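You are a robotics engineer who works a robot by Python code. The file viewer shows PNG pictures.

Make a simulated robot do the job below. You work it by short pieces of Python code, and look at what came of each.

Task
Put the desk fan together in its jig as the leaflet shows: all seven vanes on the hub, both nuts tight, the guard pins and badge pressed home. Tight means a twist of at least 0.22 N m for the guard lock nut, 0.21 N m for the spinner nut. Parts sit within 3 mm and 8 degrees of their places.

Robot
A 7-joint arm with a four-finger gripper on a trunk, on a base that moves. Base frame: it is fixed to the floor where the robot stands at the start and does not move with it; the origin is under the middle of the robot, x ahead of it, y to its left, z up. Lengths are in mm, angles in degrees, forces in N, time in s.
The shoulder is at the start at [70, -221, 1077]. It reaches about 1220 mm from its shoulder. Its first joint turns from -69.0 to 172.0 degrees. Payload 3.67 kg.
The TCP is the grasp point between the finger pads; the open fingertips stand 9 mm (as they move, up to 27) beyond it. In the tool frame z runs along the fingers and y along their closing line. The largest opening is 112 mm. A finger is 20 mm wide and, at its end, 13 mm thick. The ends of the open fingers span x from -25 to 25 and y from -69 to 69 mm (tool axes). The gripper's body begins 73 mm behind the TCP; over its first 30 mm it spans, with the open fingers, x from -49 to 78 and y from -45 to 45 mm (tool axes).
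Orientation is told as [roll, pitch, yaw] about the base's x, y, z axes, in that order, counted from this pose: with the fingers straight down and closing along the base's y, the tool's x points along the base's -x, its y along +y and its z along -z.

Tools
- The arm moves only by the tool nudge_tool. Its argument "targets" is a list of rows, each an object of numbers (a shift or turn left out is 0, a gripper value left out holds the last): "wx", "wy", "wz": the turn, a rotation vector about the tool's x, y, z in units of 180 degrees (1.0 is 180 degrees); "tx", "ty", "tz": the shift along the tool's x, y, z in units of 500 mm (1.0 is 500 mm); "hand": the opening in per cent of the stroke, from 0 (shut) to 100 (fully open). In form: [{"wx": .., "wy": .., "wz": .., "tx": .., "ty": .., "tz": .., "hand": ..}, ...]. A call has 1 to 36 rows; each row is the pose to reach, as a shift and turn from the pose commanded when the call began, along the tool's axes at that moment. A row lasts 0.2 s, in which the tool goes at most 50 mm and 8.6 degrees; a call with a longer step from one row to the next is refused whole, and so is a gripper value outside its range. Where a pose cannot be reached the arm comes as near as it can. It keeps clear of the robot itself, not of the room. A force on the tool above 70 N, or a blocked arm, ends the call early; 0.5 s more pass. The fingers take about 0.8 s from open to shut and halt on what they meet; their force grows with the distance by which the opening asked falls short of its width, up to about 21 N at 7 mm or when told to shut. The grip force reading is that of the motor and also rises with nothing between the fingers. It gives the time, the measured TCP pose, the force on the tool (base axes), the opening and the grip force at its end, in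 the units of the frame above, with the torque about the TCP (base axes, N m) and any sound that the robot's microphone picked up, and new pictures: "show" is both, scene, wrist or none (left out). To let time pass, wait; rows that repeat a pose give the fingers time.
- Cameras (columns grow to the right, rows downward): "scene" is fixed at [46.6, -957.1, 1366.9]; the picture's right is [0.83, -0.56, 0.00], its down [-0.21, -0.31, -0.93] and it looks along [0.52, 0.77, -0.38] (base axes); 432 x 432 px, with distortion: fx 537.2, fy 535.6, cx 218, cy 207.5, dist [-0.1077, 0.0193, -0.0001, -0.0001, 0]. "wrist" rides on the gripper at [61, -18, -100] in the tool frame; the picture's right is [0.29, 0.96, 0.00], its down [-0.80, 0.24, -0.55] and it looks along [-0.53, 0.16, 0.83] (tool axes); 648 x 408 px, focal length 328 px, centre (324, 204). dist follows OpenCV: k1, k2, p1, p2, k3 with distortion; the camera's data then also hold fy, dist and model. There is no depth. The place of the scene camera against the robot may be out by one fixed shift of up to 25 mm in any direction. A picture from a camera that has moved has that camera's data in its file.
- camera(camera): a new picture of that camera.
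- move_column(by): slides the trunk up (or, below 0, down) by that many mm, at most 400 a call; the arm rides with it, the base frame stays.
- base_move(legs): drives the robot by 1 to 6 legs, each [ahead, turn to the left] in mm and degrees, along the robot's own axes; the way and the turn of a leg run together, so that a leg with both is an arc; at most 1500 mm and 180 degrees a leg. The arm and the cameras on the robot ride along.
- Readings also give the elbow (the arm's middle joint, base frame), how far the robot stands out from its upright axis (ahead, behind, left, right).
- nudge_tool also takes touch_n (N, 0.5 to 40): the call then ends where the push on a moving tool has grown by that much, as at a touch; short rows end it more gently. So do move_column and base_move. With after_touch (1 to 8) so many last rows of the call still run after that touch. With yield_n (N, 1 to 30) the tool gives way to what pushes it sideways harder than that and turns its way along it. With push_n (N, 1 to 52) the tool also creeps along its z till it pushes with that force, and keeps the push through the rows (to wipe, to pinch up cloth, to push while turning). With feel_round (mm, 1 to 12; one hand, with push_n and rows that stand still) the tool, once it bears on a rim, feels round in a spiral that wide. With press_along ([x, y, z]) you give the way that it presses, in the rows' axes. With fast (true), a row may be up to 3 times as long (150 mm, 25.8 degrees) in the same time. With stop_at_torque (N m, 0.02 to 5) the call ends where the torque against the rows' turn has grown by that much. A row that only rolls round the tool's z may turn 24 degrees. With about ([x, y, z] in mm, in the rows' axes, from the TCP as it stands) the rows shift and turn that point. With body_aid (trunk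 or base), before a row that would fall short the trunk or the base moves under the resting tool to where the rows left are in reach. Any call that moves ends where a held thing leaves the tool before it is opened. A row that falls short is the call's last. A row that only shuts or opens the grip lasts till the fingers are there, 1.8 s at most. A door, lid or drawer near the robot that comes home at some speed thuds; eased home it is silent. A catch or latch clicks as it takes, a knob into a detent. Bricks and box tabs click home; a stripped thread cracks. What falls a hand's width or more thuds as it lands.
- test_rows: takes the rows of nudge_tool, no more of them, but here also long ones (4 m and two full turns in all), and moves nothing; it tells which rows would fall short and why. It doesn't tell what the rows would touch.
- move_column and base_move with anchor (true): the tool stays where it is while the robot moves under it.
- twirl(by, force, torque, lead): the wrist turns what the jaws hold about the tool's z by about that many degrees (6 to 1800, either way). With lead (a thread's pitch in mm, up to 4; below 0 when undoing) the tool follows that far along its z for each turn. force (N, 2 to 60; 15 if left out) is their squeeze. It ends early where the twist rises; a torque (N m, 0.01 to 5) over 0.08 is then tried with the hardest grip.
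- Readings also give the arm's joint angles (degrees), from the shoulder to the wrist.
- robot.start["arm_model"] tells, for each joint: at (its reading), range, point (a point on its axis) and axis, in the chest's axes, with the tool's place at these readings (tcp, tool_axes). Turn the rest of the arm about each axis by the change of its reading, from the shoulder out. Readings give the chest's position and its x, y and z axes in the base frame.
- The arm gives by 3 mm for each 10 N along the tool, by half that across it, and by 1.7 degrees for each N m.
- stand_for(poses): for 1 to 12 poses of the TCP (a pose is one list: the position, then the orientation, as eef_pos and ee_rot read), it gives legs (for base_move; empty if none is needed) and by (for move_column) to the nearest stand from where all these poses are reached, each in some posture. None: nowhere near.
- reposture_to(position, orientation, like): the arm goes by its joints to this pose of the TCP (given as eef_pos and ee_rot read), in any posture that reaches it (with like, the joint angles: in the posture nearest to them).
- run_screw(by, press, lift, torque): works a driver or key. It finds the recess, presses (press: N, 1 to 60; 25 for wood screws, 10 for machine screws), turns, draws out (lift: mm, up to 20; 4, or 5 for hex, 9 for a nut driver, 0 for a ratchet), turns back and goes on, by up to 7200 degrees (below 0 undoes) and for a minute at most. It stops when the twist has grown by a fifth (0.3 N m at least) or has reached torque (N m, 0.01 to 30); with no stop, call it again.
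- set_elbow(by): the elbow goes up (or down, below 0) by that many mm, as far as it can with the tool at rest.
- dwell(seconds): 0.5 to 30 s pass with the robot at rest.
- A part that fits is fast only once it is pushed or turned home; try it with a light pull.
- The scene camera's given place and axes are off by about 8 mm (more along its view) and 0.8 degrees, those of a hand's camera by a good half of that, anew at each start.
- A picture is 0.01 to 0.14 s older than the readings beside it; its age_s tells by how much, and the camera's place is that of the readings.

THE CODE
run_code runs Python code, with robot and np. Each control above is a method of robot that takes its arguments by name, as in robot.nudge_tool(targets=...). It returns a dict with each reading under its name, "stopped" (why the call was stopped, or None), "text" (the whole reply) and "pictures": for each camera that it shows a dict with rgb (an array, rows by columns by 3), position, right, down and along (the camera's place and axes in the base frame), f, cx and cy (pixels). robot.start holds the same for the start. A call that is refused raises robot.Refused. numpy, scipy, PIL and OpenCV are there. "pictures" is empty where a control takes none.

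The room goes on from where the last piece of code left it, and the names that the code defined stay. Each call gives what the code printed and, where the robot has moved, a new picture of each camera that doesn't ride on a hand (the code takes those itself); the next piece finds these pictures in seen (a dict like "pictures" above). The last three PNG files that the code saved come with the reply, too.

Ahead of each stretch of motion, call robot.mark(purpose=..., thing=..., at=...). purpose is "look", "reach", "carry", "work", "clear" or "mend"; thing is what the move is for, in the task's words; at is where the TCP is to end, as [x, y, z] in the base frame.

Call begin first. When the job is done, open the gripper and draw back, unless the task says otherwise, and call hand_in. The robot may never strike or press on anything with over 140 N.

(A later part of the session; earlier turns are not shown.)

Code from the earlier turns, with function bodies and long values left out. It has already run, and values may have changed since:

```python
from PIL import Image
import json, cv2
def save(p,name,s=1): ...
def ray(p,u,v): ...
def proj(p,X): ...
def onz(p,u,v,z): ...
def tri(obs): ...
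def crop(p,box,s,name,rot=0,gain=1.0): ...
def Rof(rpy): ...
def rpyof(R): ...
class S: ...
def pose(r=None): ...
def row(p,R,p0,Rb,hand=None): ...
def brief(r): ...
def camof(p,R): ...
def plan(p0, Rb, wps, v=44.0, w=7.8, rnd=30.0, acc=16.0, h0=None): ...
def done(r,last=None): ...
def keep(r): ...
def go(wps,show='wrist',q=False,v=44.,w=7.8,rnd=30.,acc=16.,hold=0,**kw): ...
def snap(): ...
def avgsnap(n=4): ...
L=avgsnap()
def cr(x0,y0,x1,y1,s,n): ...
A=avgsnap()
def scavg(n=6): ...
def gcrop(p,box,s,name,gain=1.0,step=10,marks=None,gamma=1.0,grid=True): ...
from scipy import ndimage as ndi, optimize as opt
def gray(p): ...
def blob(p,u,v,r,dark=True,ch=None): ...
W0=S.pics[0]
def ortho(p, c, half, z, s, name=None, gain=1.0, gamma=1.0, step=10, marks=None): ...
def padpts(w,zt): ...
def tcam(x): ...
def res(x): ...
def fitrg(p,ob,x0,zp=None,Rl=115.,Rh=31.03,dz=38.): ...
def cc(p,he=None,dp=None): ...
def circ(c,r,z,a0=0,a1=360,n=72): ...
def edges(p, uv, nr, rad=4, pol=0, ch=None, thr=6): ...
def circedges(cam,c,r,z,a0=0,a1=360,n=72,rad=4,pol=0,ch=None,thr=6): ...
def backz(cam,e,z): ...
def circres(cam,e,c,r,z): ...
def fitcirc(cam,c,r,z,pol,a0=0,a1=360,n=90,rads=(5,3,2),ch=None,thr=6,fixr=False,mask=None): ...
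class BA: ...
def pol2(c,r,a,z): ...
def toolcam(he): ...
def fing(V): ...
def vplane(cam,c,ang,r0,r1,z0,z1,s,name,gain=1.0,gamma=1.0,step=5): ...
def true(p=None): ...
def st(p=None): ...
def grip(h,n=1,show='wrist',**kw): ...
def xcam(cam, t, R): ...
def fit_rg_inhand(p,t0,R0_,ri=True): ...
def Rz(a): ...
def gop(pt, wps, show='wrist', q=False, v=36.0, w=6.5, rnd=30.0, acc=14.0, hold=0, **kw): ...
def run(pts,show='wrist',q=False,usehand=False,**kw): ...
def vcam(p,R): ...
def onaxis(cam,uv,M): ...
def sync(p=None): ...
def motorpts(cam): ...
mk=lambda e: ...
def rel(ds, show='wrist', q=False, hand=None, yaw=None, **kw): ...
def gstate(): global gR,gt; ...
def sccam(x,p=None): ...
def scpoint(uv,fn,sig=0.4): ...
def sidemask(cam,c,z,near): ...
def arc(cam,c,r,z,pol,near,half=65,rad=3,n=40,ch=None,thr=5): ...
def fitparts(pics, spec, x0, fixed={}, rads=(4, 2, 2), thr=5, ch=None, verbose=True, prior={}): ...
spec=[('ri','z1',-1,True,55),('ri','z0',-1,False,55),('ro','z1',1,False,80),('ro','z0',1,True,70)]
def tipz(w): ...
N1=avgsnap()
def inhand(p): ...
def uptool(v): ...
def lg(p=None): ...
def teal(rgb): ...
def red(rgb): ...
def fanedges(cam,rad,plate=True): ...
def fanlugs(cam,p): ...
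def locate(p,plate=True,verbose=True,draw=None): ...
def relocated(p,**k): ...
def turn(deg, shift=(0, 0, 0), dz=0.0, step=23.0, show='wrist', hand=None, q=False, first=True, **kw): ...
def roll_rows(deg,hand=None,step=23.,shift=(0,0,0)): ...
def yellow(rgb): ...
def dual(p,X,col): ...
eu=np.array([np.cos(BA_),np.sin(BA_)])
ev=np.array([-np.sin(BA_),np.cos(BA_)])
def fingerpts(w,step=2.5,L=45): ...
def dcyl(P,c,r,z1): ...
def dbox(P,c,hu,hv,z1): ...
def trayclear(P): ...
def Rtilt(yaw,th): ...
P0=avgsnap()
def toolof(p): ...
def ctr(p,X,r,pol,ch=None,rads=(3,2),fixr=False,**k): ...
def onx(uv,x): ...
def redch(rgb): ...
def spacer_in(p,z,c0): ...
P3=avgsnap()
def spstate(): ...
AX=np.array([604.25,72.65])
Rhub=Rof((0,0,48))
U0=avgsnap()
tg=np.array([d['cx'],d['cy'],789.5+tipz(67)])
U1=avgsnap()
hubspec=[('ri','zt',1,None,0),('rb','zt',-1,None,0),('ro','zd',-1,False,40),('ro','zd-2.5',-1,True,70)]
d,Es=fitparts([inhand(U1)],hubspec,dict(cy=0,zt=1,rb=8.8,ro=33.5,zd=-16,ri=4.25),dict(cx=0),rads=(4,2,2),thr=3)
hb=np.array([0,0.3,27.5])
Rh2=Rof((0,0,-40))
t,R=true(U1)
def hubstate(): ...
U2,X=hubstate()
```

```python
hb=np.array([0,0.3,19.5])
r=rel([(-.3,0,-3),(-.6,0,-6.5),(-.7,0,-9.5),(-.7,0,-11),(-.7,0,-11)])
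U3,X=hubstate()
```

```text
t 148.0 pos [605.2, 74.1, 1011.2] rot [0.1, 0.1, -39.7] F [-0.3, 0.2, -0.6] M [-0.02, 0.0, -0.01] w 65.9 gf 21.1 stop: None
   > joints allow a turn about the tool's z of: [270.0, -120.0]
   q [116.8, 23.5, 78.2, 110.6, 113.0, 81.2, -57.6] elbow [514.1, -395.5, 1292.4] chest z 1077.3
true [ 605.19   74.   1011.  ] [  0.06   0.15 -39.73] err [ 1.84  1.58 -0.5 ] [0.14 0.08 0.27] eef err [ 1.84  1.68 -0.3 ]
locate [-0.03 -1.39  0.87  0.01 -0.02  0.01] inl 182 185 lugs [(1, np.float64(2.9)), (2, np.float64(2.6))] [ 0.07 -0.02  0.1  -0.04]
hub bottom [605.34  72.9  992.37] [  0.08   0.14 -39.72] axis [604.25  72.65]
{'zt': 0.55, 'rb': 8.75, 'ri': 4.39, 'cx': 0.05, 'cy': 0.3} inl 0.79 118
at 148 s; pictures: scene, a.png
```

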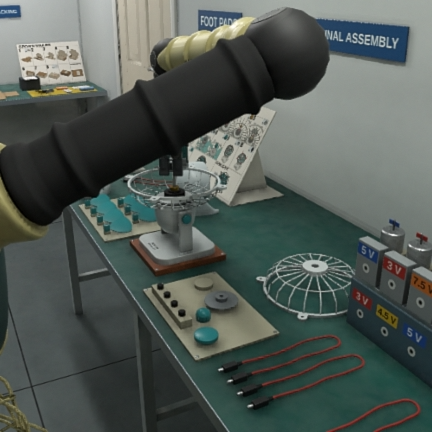

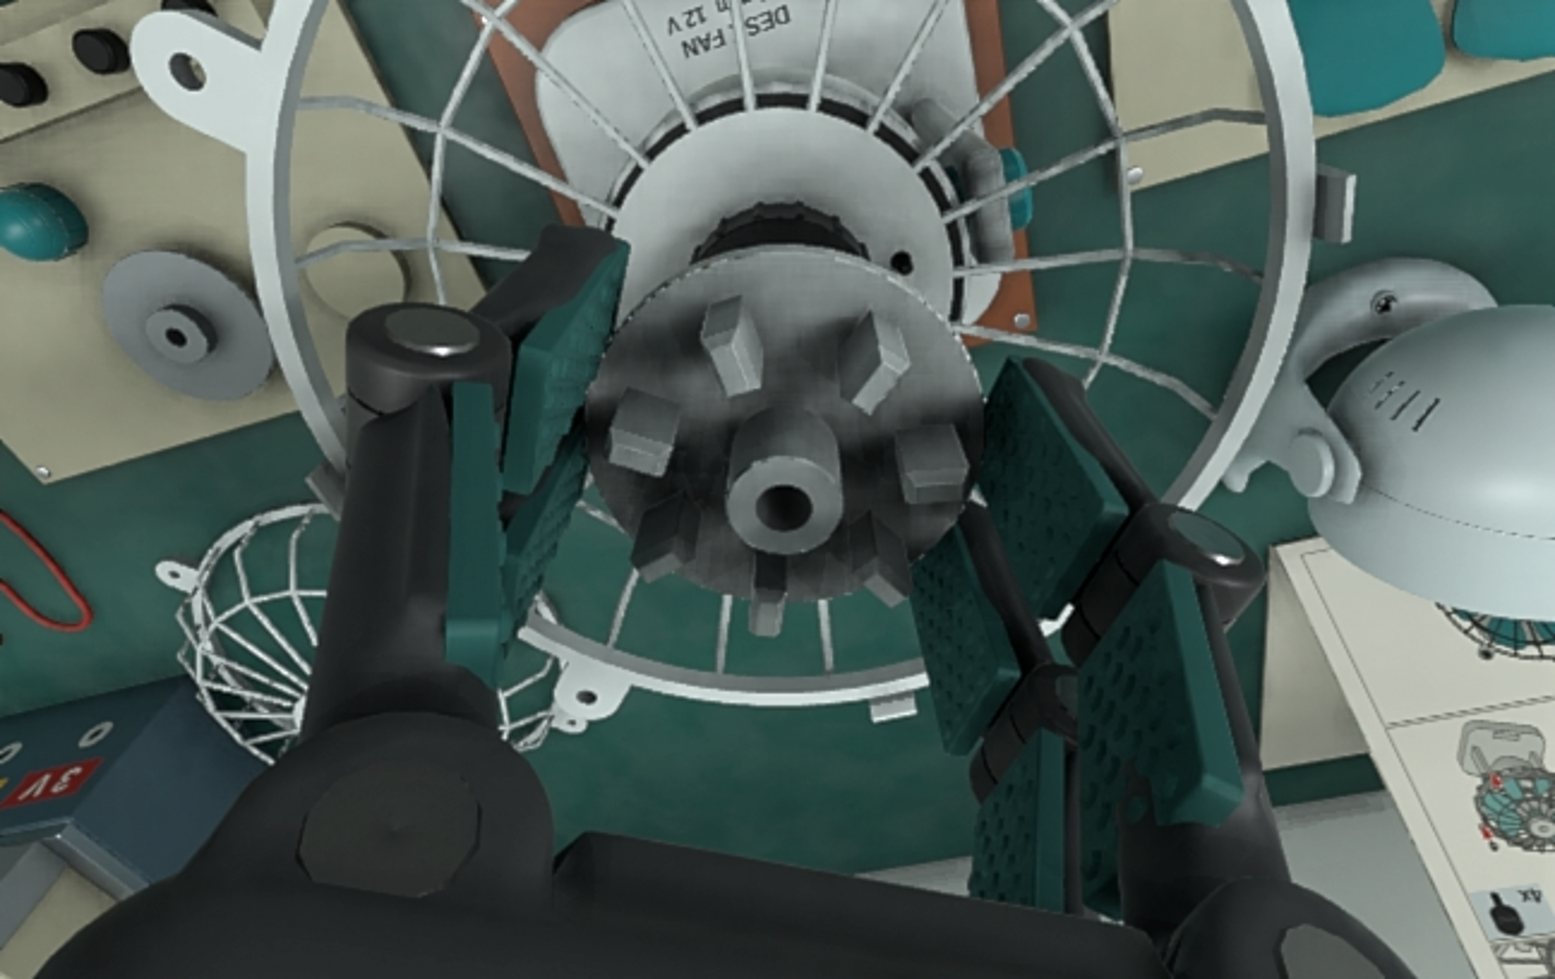

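```python
dx,dy=-1.0,-0.25
r=rel([(dx*.7,dy,-1),(dx,dy,-2.5),(dx,dy,-4.5),(dx,dy,-6.5),(dx,dy,-9),(dx,dy,-12),(dx,dy,-16),(dx,dy,-21),(dx,dy,-26),(dx,dy,-31),(dx,dy,-36),(dx,dy,-40),(dx,dy,-43),(dx,dy,-45.5),(dx,dy,-48)],touch_n=5)
U4,X=hubstate()
```

```text
t 149.5 pos [603.8, 72.4, 1006.0] rot [0.1, 0.1, -39.7] F [-1.1, 0.0, 1.3] M [0.04, 0.02, -0.02] w 65.9 gf 21.0 stop: stopped in row 5: the force on the tool changed by as much as was asked; the commanded pose now lies on the row's line, as far along as the tool got
   > joints allow a turn about the tool's z of: [270.0, -120.0]
   > stopped in row 5: the force on the tool changed by as much as was asked; the commanded pose now lies on the row's line, as far along as the tool got
   q [116.7, 23.6, 78.0, 111.1, 112.7, 80.8, -57.2] elbow [509.9, -399.5, 1294.1] chest z 1077.2
true [ 603.8    72.45 1006.32] [  0.12   0.17 -39.67] err [-0.    0.05  0.32] [0.06 0.04 0.03] eef err [0. 0. 0.]
locate [-0.83 -0.29  1.12 -0.01 -0.02 -0.03] inl 183 186 lugs [(1, np.float64(2.9)), (2, np.float64(2.6))] [ 0.03 -0.1   0.08 -0.02]
hub bottom [603.15  72.46 987.94] [  0.13   0.14 -39.69] axis [604.25  72.65]
{'zt': 0.55, 'rb': 8.75, 'ri': 4.39, 'cx': -0.24, 'cy': 0.3} inl 0.76 116
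at 150 s; pictures: scene, a.png
```

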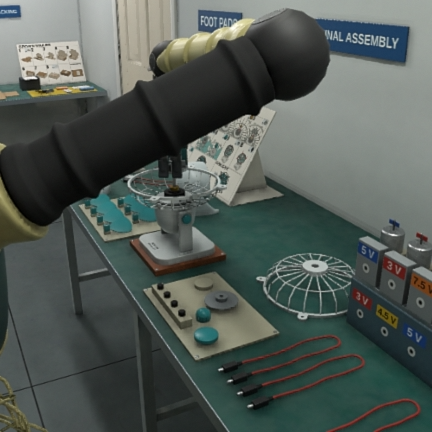

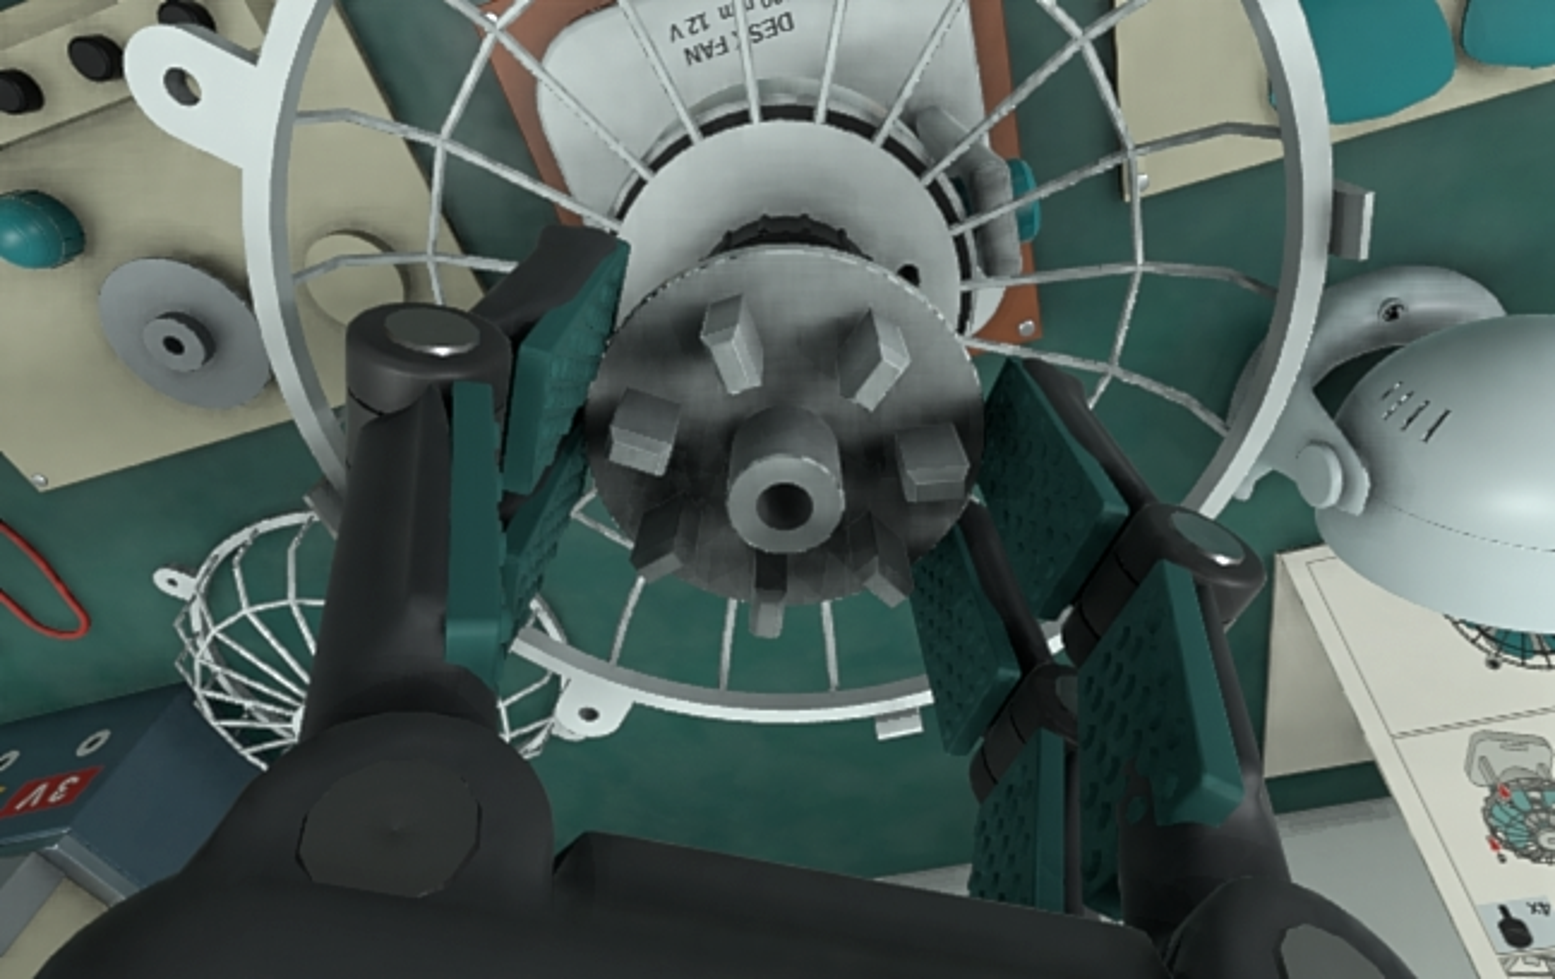

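```python
dx,dy=0.9,0.15
r=rel([(dx*.6,dy,.2),(dx,dy,-.3),(dx,dy,-1.5),(dx,dy,-3),(dx,dy,-5),(dx,dy,-8),(dx,dy,-12),(dx,dy,-16),(dx,dy,-21),(dx,dy,-26),(dx,dy,-31),(dx,dy,-35),(dx,dy,-38),(dx,dy,-40.5),(dx,dy,-43)],touch_n=7)
U5,X=hubstate()
```

```text
t 151.1 pos [604.2, 72.1, 1005.8] rot [0.1, 0.1, -39.7] F [0.4, -0.1, 0.4] M [0.0, 0.0, -0.03] w 65.9 gf 20.6 stop: stopped in row 5: the force on the tool changed by as much as was asked; the commanded pose now lies on the row's line, as far along as the tool got
   > joints allow a turn about the tool's z of: [270.0, -120.0]
   > stopped in row 5: the force on the tool changed by as much as was asked; the commanded pose now lies on the row's line, as far along as the tool got
   q [116.7, 23.6, 78.0, 111.1, 112.7, 80.8, -57.3] elbow [509.9, -399.5, 1294.1] chest z 1077.2
true [ 604.2    72.15 1006.12] [  0.12   0.16 -39.67] err [0.   0.05 0.32] [0.06 0.03 0.03] eef err [0. 0. 0.]
locate [-0.9  -0.32  1.11 -0.02 -0.03 -0.03] inl 181 185 lugs [(1, np.float64(2.9)), (2, np.float64(2.6))] [ 0.04 -0.11  0.07  0.05]
hub bottom [603.49  72.12 987.73] [  0.13   0.12 -39.7 ] axis [604.25  72.65]
{'zt': 0.55, 'rb': 8.75, 'ri': 4.39, 'cx': -0.24, 'cy': 0.32} inl 0.75 116
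at 151 s; pictures: scene, a.png
```

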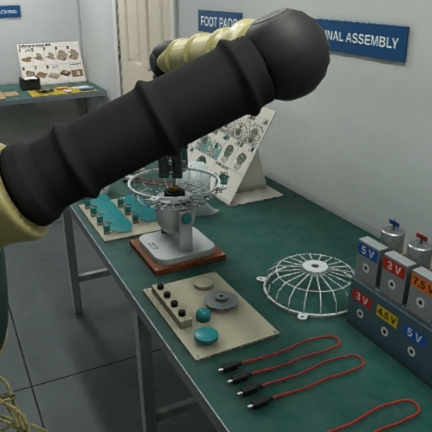

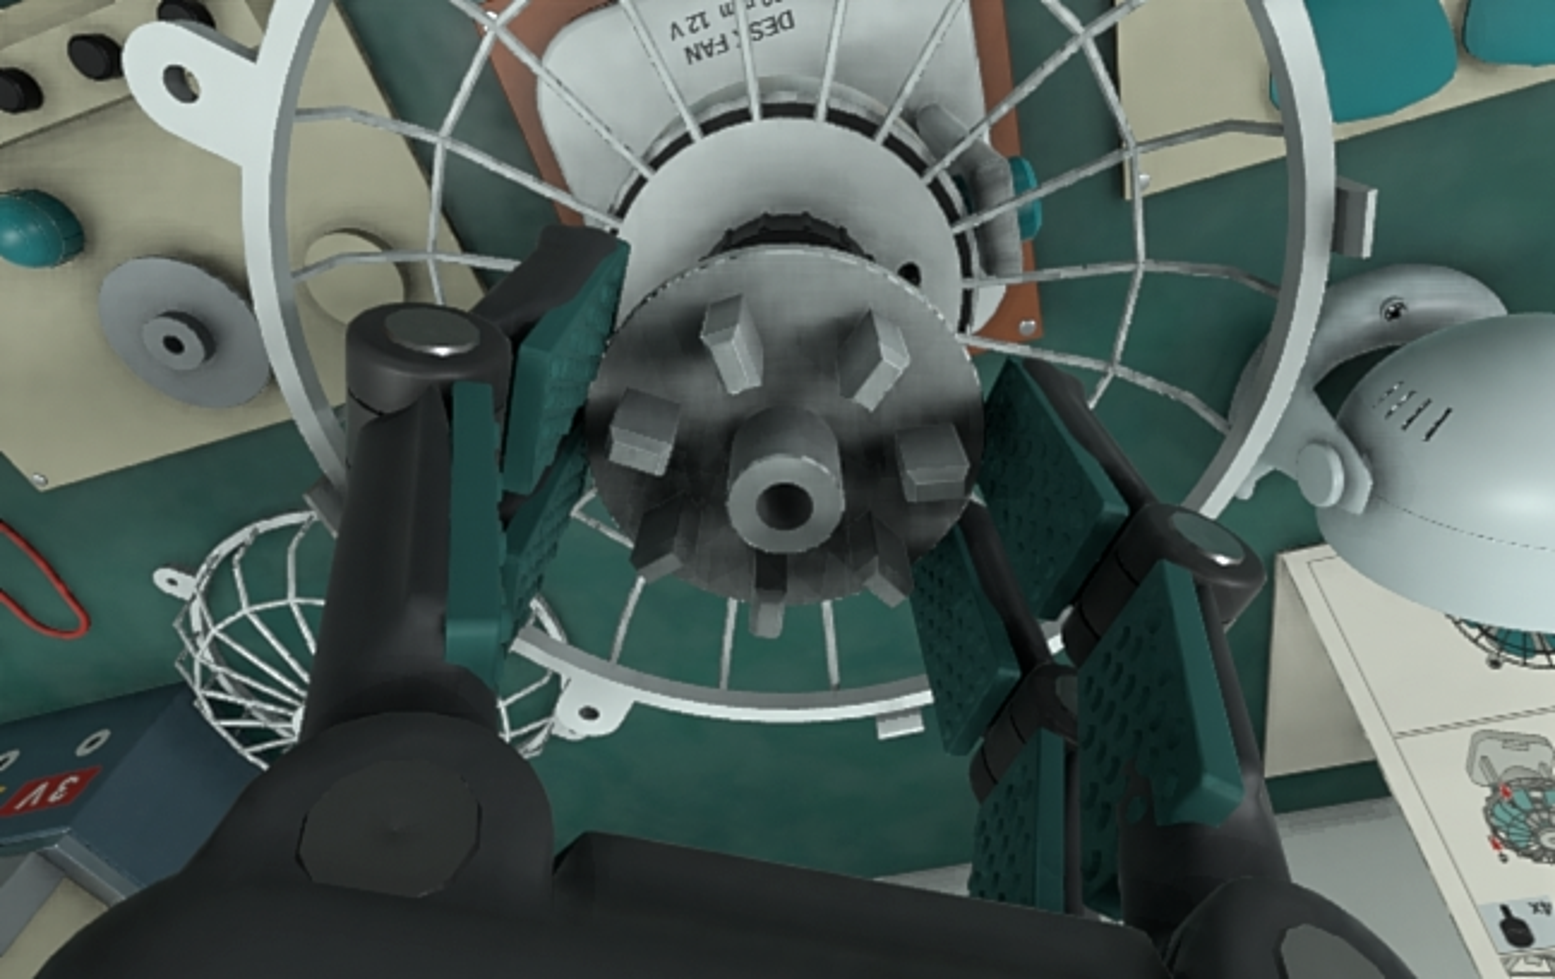

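```python
def feel(width=2.,push=8.,n=6,show='wrist',shift=(0,0,0),**kw):
    t=S.cR.T@np.array(shift,float)/500
    r=robot.nudge_tool(targets=[dict(tx=float(t[0]),ty=float(t[1]),tz=float(t[2]))]*n,push_n=push,feel_round=width,show=show,**kw)
    S.r=r; S.cp=pose(r)[0]
    if 'wrist' in r.get('pictures',{}): keep(r)
    brief(r); return r
r=feel(2.,8.)
U6,X=hubstate()
```

```text
t 159.1 pos [605.5, 72.5, 966.2] rot [-0.1, 0.2, -39.6] F [-2.6, -5.2, 1.2] M [0.03, -0.04, -0.01] w 65.6 gf 20.4 stop: stopped in row 6: it sank and bears again, or is held from two sides; the commanded pose is now the measured one
   > mean force: [1.53, -0.45, 4.22]
   > joints allow a turn about the tool's z of: [270.0, -120.0]
   > the tool went since the first touch: [0.5, 0.8, -0.4]
   > stopped in row 6: it sank and bears again, or is held from two sides; the commanded pose is now the measured one
   q [114.5, 23.1, 75.7, 111.9, 109.9, 78.3, -56.5] elbow [523.6, -393.6, 1272.6] chest z 1077.1
true [605.54  72.48 966.13] [ -0.09   0.25 -39.57] err [ 0.04 -0.02 -0.07] [-0.05  0.24  0.13] eef err [0. 0. 0.]
locate [-0.54  0.2  -0.2  -0.04 -0.01  0.01] inl 163 173 lugs [(3, np.float64(2.7))] [-0.06 -0.17]
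hub bottom [605.12  72.93 946.43] [ -0.11   0.21 -39.56] axis [604.25  72.65]
{'zt': 0.55, 'rb': 8.75, 'ri': 4.39, 'cx': 0.59, 'cy': 0.51} inl 0.51 86
at 159 s; pictures: scene, a.png
```

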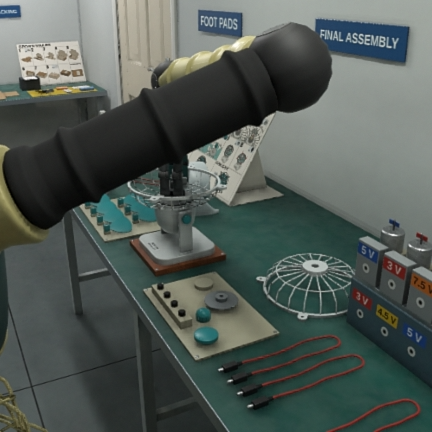

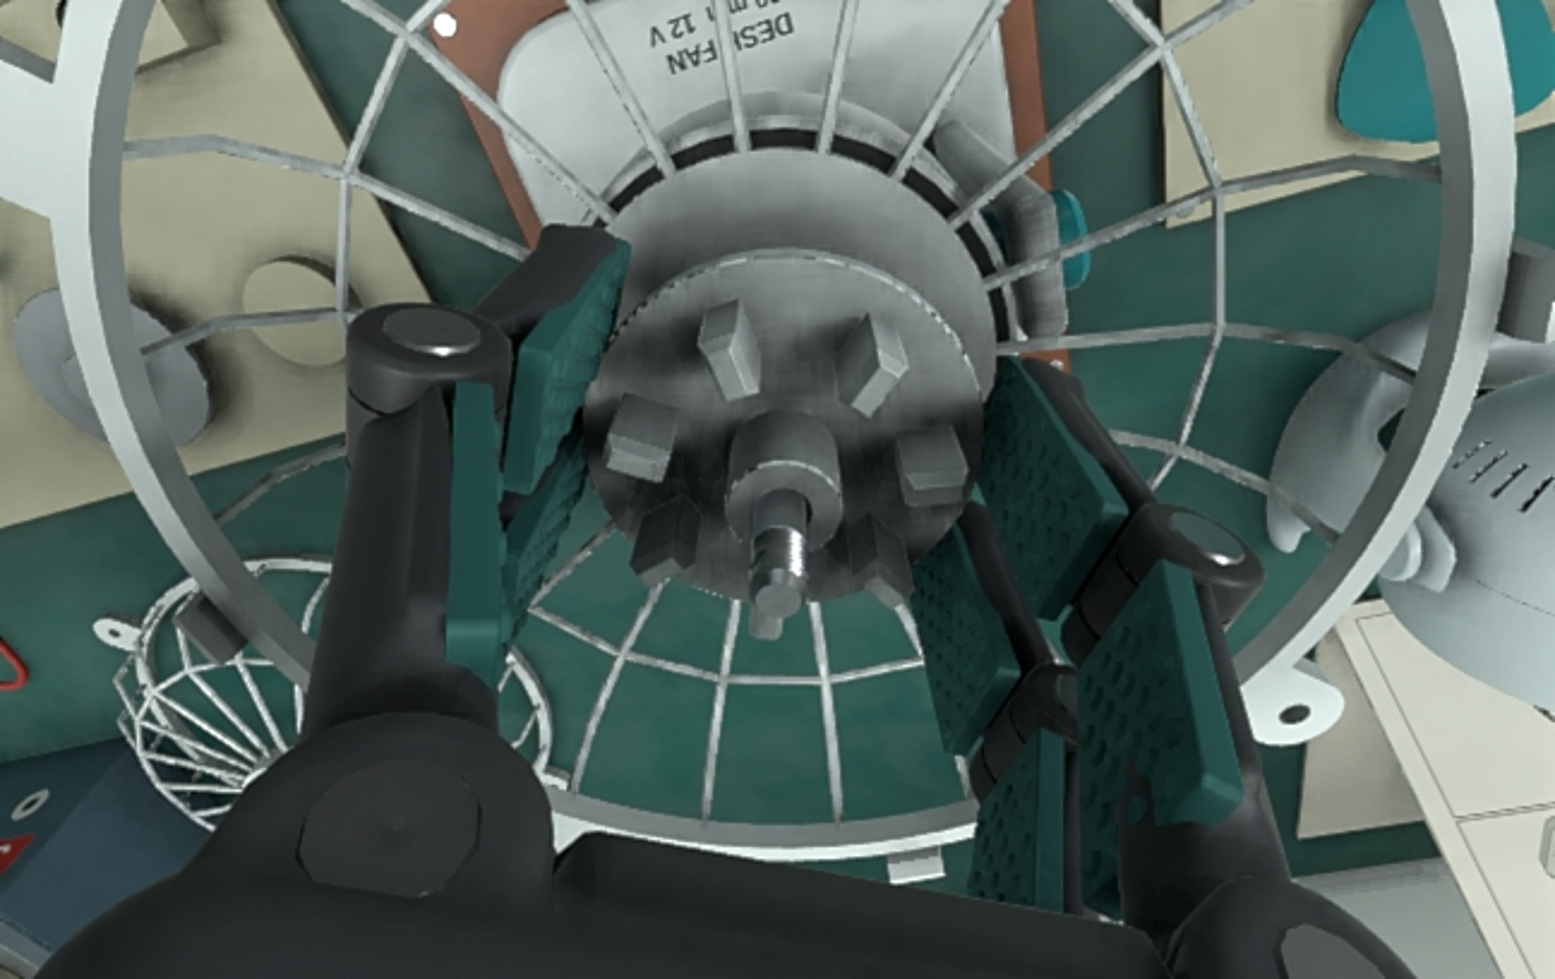

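```python
gcrop(A,(555,195,635,275),14,'a.png',1.3)
crop(L,(150,0,330,50),8,'b.png',rot=180,gain=1.3)
crop(U2,(560,230,648,290),14,'c.png',rot=180,gain=1.3)
```

```text
at 159 s; pictures: a.png, b.png, c.png
```

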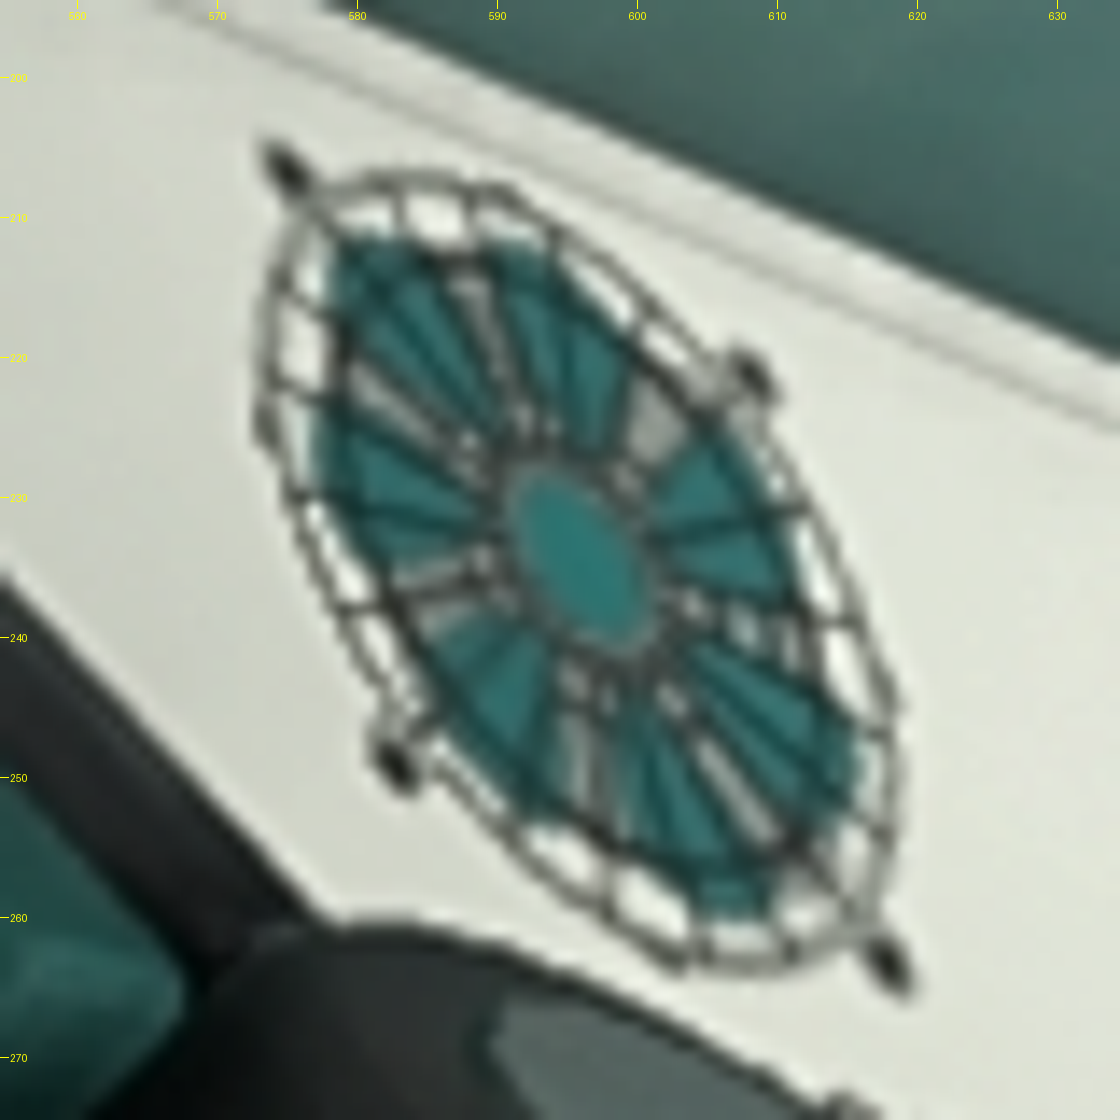

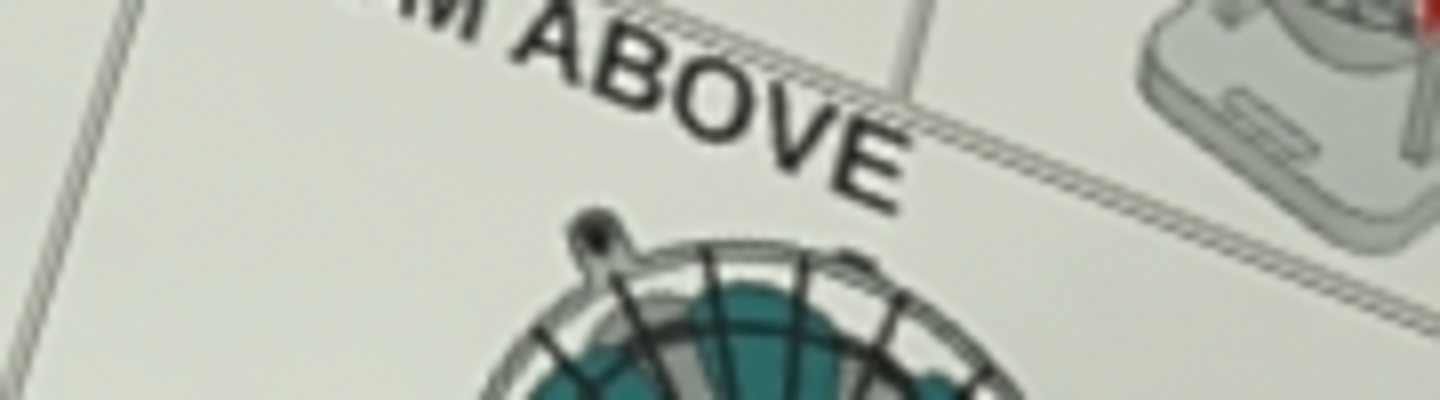

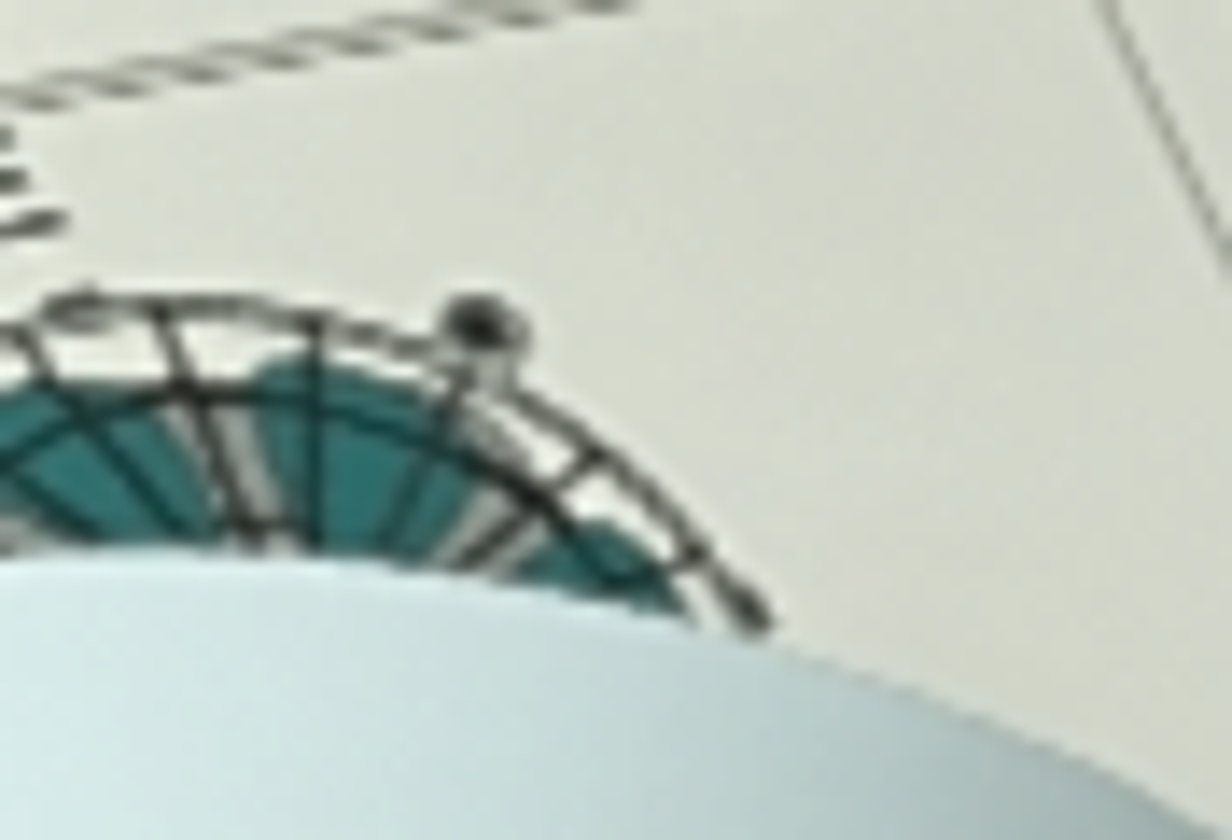

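```python
# pins in picture A: leaflet's bottom-right, bottom-left, top-left, top-right
src=np.float32([[574.9,206.5],[608.2,221.7],[617.8,263.2],[582.7,249.2]])
s_=4; n_=1000; k=81.2*s_
dst=np.float32([[500+k,500+k],[500-k,500+k],[500-k,500-k],[500+k,500-k]])
Hm=cv2.getPerspectiveTransform(src,dst)
im=cv2.warpPerspective(np.clip(A['rgb']*1.3,0,255).astype(np.uint8),Hm,(n_,n_),flags=cv2.INTER_CUBIC); Image.fromarray(im).save('a.png')
tl=teal(im.astype(float)); an=np.radians(np.arange(0,360,1.))
for r_ in (50,60,72):
    v=ndi.map_coordinates(tl,[500-s_*r_*np.sin(an),500+s_*r_*np.cos(an)],order=1)
    print(r_,'blade centre phase (deg from the picture right, ccw)',(np.degrees(np.angle((v*np.exp(7j*an)).sum()))/7)%(360/7))
q=relocated(U6,plate=False); cam=cc(q)
ortho(cam,AX,45,967,12,'b.png',gain=1.4,gamma=0.7,step=5)
ortho(cc(P3),(580,340),130,800,4.5,'c.png',step=10)
```

```text
50 blade centre phase (deg from the picture right, ccw) 1.1535866472646628
60 blade centre phase (deg from the picture right, ccw) 1.8148907365235247
72 blade centre phase (deg from the picture right, ccw) 2.8301208924132633
locate [-0.54  0.2  -0.2  -0.04 -0.01  0.01] inl 163 173 lugs [(3, np.float64(2.7))] [-0.06 -0.17]
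at 159 s; pictures: a.png, b.png, c.png
```

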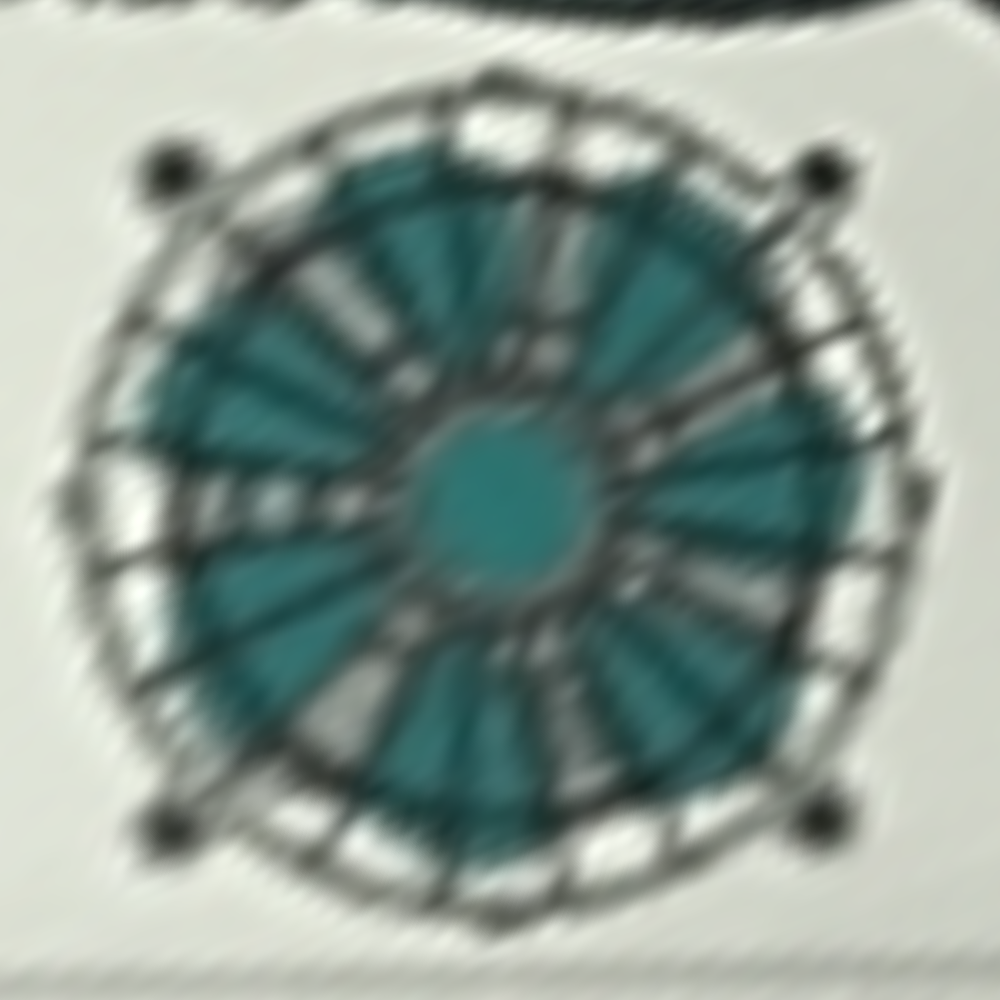

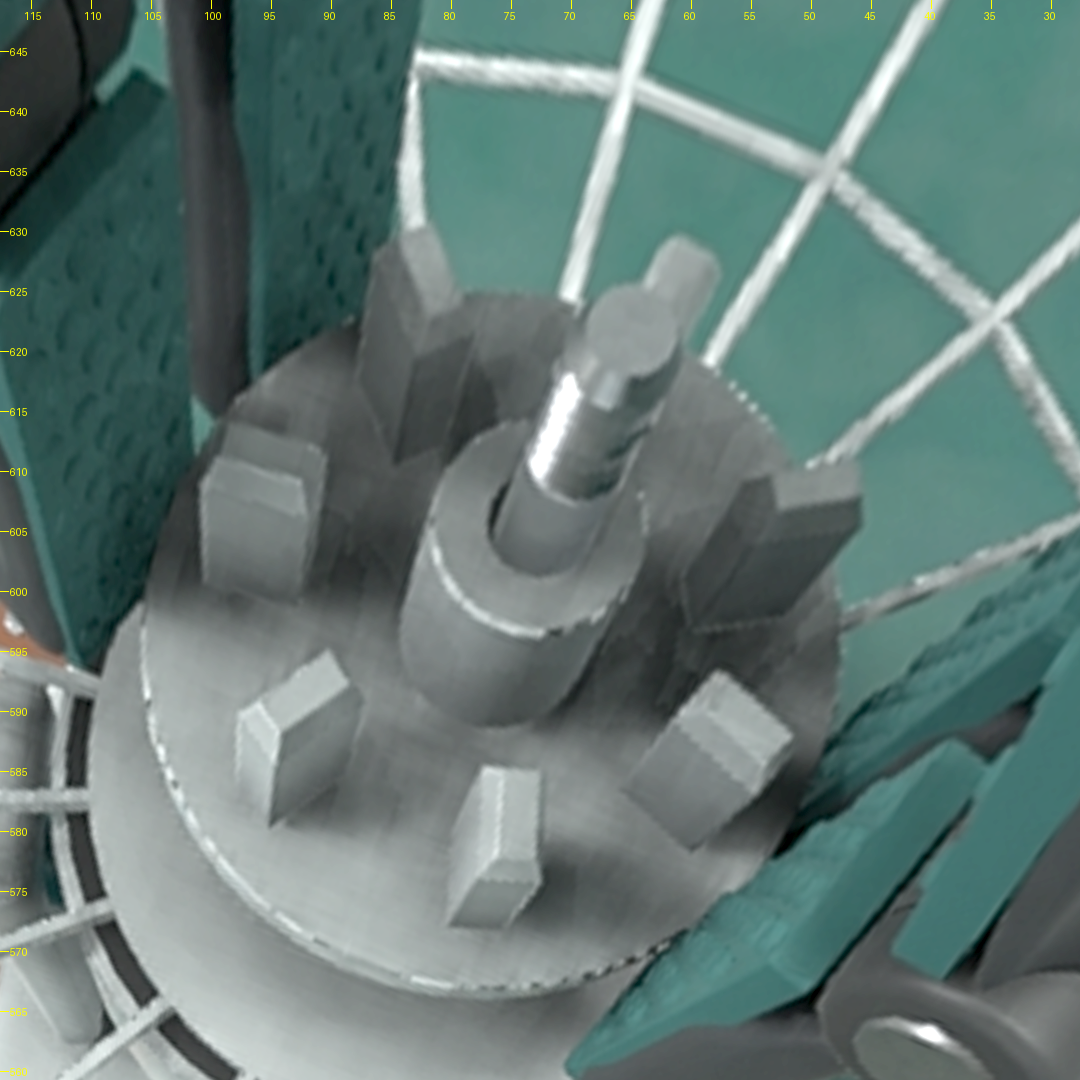

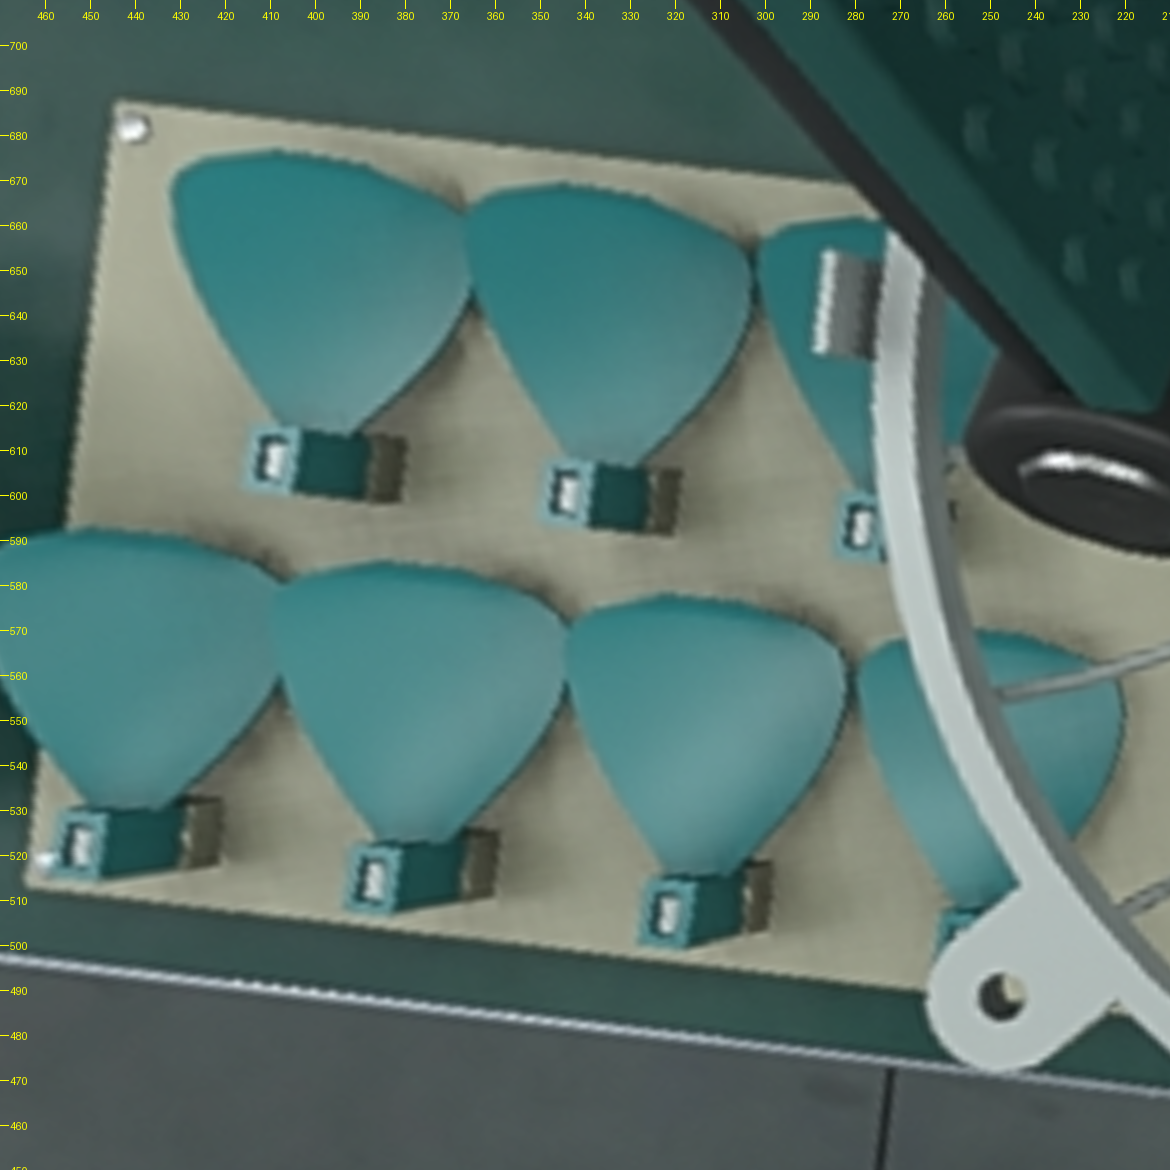

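```python
robot.mark(purpose='work',thing='hub',at=list(S.cp))
S.cR=Rof((0,0,-39.6))
r=turn(16.3,shift=(-.7,-.4,0),step=8.2,stop_at_torque=0.15)
U7=avgsnap(); q=relocated(U7,plate=False); print(q['T'][0],rpyof(q['T'][1]))
ortho(cc(q),AX,45,967.5,12,'b.png',gain=1.4,gamma=0.7,step=5,marks=[([pol2(AX,23.2,6.3+k*360/7,0) for k in range(7)],'red')])
```

```text
t 160.0 pos [605.3, 72.5, 966.2] rot [-0.1, 0.2, -55.9] F [-1.5, -2.9, 1.9] M [0.01, 0.02, -0.02] w 65.6 gf 20.5 stop: None
   > joints allow a turn about the tool's z of: [250.0, -130.0]
   q [116.2, 22.7, 73.9, 112.0, 111.1, 76.6, -40.8] elbow [516.1, -391.2, 1285.4] chest z 1077.3
locate [-0.38 -0.03 -0.02 -0.07  0.02  0.01] inl 167 176 lugs [(3, np.float64(2.8))] [-0.03 -0.07]
[604.78  72.69 965.91] [ -0.19   0.24 -55.92]
at 160 s; pictures: scene, b.png
```

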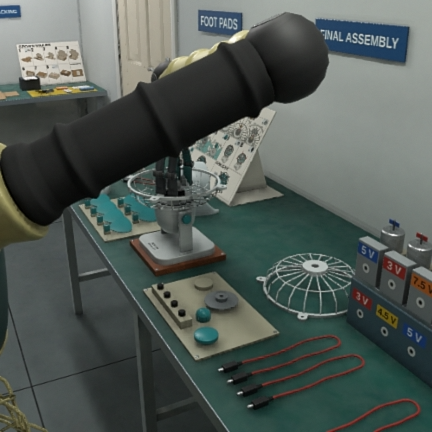

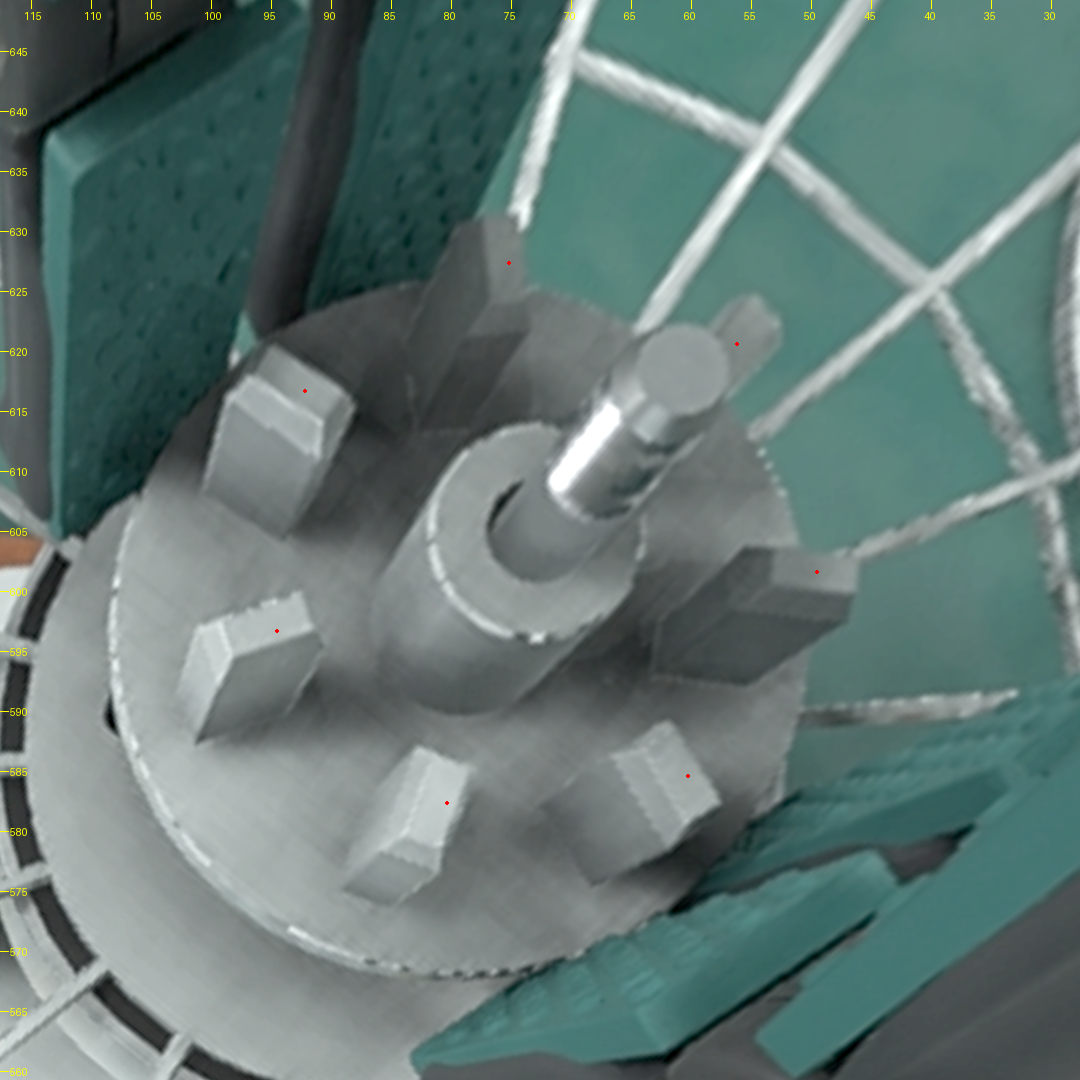

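```python
qP3=relocated(P3)
w0=[(365.1,140.1),(403.8,156.3),(440.4,170.9),(475.4,185.4),(357.6,195.1),(392.9,208.8),(426.3,220.9)]
p3=[None,(522.2,131.8),(570.7,147),(616.3,161.8),(472.8,200.3),(522.3,214),(569,227)]
VP=[]
for a,b in zip(w0,p3):
    ba_=blob(W0,*a,3.5,dark=False,ch=W0['rgb'][...,0].astype(float))
    if b is None: VP.append(ba_); continue
    bb=blob(P3,*b,4.5,dark=False,ch=P3['rgb'][...,0].astype(float))
    X,e=tri([(cc(W0),*ba_),(cc(qP3),*bb)]); VP.append(X); print(X,e)
zv=np.mean([x[2] for x in VP[1:]]); VP[0]=onz(cc(W0),*VP[0],zv); VP=np.array(VP); print(VP[0],zv)
print(np.c_[(VP[:,:2]-VP[0,:2])@eu,(VP[:,:2]-VP[0,:2])@ev])
```

```text
locate [ 0.9   0.48 -0.63  0.05  0.   -0.  ] inl 259 261 lugs [(0, np.float64(2.8)), (1, np.float64(2.8))] [ 0.14 -0.06  0.02  0.01]
[508.93 316.76 806.7 ] [0.01, 0.01]
[516.21 380.76 806.53] [0.22, 0.22]
[523.64 445.09 806.19] [0.23, 0.23]
[593.28 275.02 805.25] [0.07, 0.07]
[600.52 338.78 806.41] [0.06, 0.06]
[608.13 403.37 805.83] [0.1, 0.1]
[501.55 253.14 806.15] 806.1504212610471
[[  0.     0.  ]
 [  0.02  64.05]
 [ -0.1  128.46]
 [ -0.11 193.22]
 [ 88.61  32.29]
 [ 88.48  96.45]
 [ 88.61 161.49]]
at 160 s; pictures: none, as the robot has not moved
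```

```python
VP=np.array([[*(np.array([501.55,253.0])+a*eu+b*ev),806.2] for a,b in((0,0),(0,64.3),(0,128.7),(0,193.2),(88.6,32.3),(88.6,96.6),(88.6,161.3))])
robot.mark(purpose='clear',thing='hub',at=list(S.cp+[0,0,60]))
r=grip(70,1); U8=avgsnap(); q=relocated(U8,plate=False)
ortho(cc(q),AX,45,967.5,12,'b.png',gain=1.4,gamma=0.7,step=5,marks=[([pol2(AX,23.2,6.3+k*360/7,0) for k in range(7)],'red')])
RP=23.2; Rv=Rof((0,0,-186.6))
def vtcp(i,z): return np.array([*(VP[i][:2]-RP*eu),z])
t,R=true(U8); S.cp=0.5*(S.cp+t); p0=S.cp.copy()
robot.mark(purpose='reach',thing='vane',at=list(vtcp(0,828)))
r=go([(p0+[0,0,62],S.cR,70),((545,175,1025),Rof((0,0,-120)),40),(vtcp(0,975),Rof((0,0,-170)),22),(vtcp(0,900),Rv,20),(vtcp(0,853),Rv,20)],rnd=28,w=8.3,hold=1)
V0=avgsnap(); lg()
crop(V0,(0,0,648,408),2.4,'a.png',gain=1.1)
```

```text
t 160.9 pos [605.5, 72.1, 966.1] rot [-0.1, 0.3, -55.9] F [0.1, -0.2, -0.4] M [0.01, 0.03, -0.02] w 78.3 gf 0.1 stop: None
   > mean force: [0.16, 0.33, 0.23]
   > joints allow a turn about the tool's z of: [250.0, -130.0]
   q [116.2, 22.8, 73.9, 112.0, 111.0, 76.5, -40.9] elbow [517.7, -394.6, 1286.7] chest z 1077.2
locate [-0.41 -0.01 -0.06 -0.1   0.02 -0.01] inl 156 169 lugs [(3, np.float64(2.8))] [-0.05 -0.01]
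t 165.8 pos [478.4, 258.1, 852.6] rot [0.2, -0.2, 173.3] F [0.1, 1.0, -0.6] M [-0.03, -0.04, 0.0] w 21.9 gf 0.1 stop: None
   > joints allow a turn about the tool's z of: [20.0, -280.0]
   q [133.8, -12.0, 55.0, 110.6, 131.6, 42.8, 95.8] elbow [446.4, -84.2, 1410.7] chest z 1077.3
true [478.2  258.26 852.39] [  0.23  -0.13 173.25] err [-0.31  2.6  -0.61] [-0.21  0.16 -0.15] eef err [-0.1   2.43 -0.4 ]
at 166 s; pictures: scene, b.png, a.png
```

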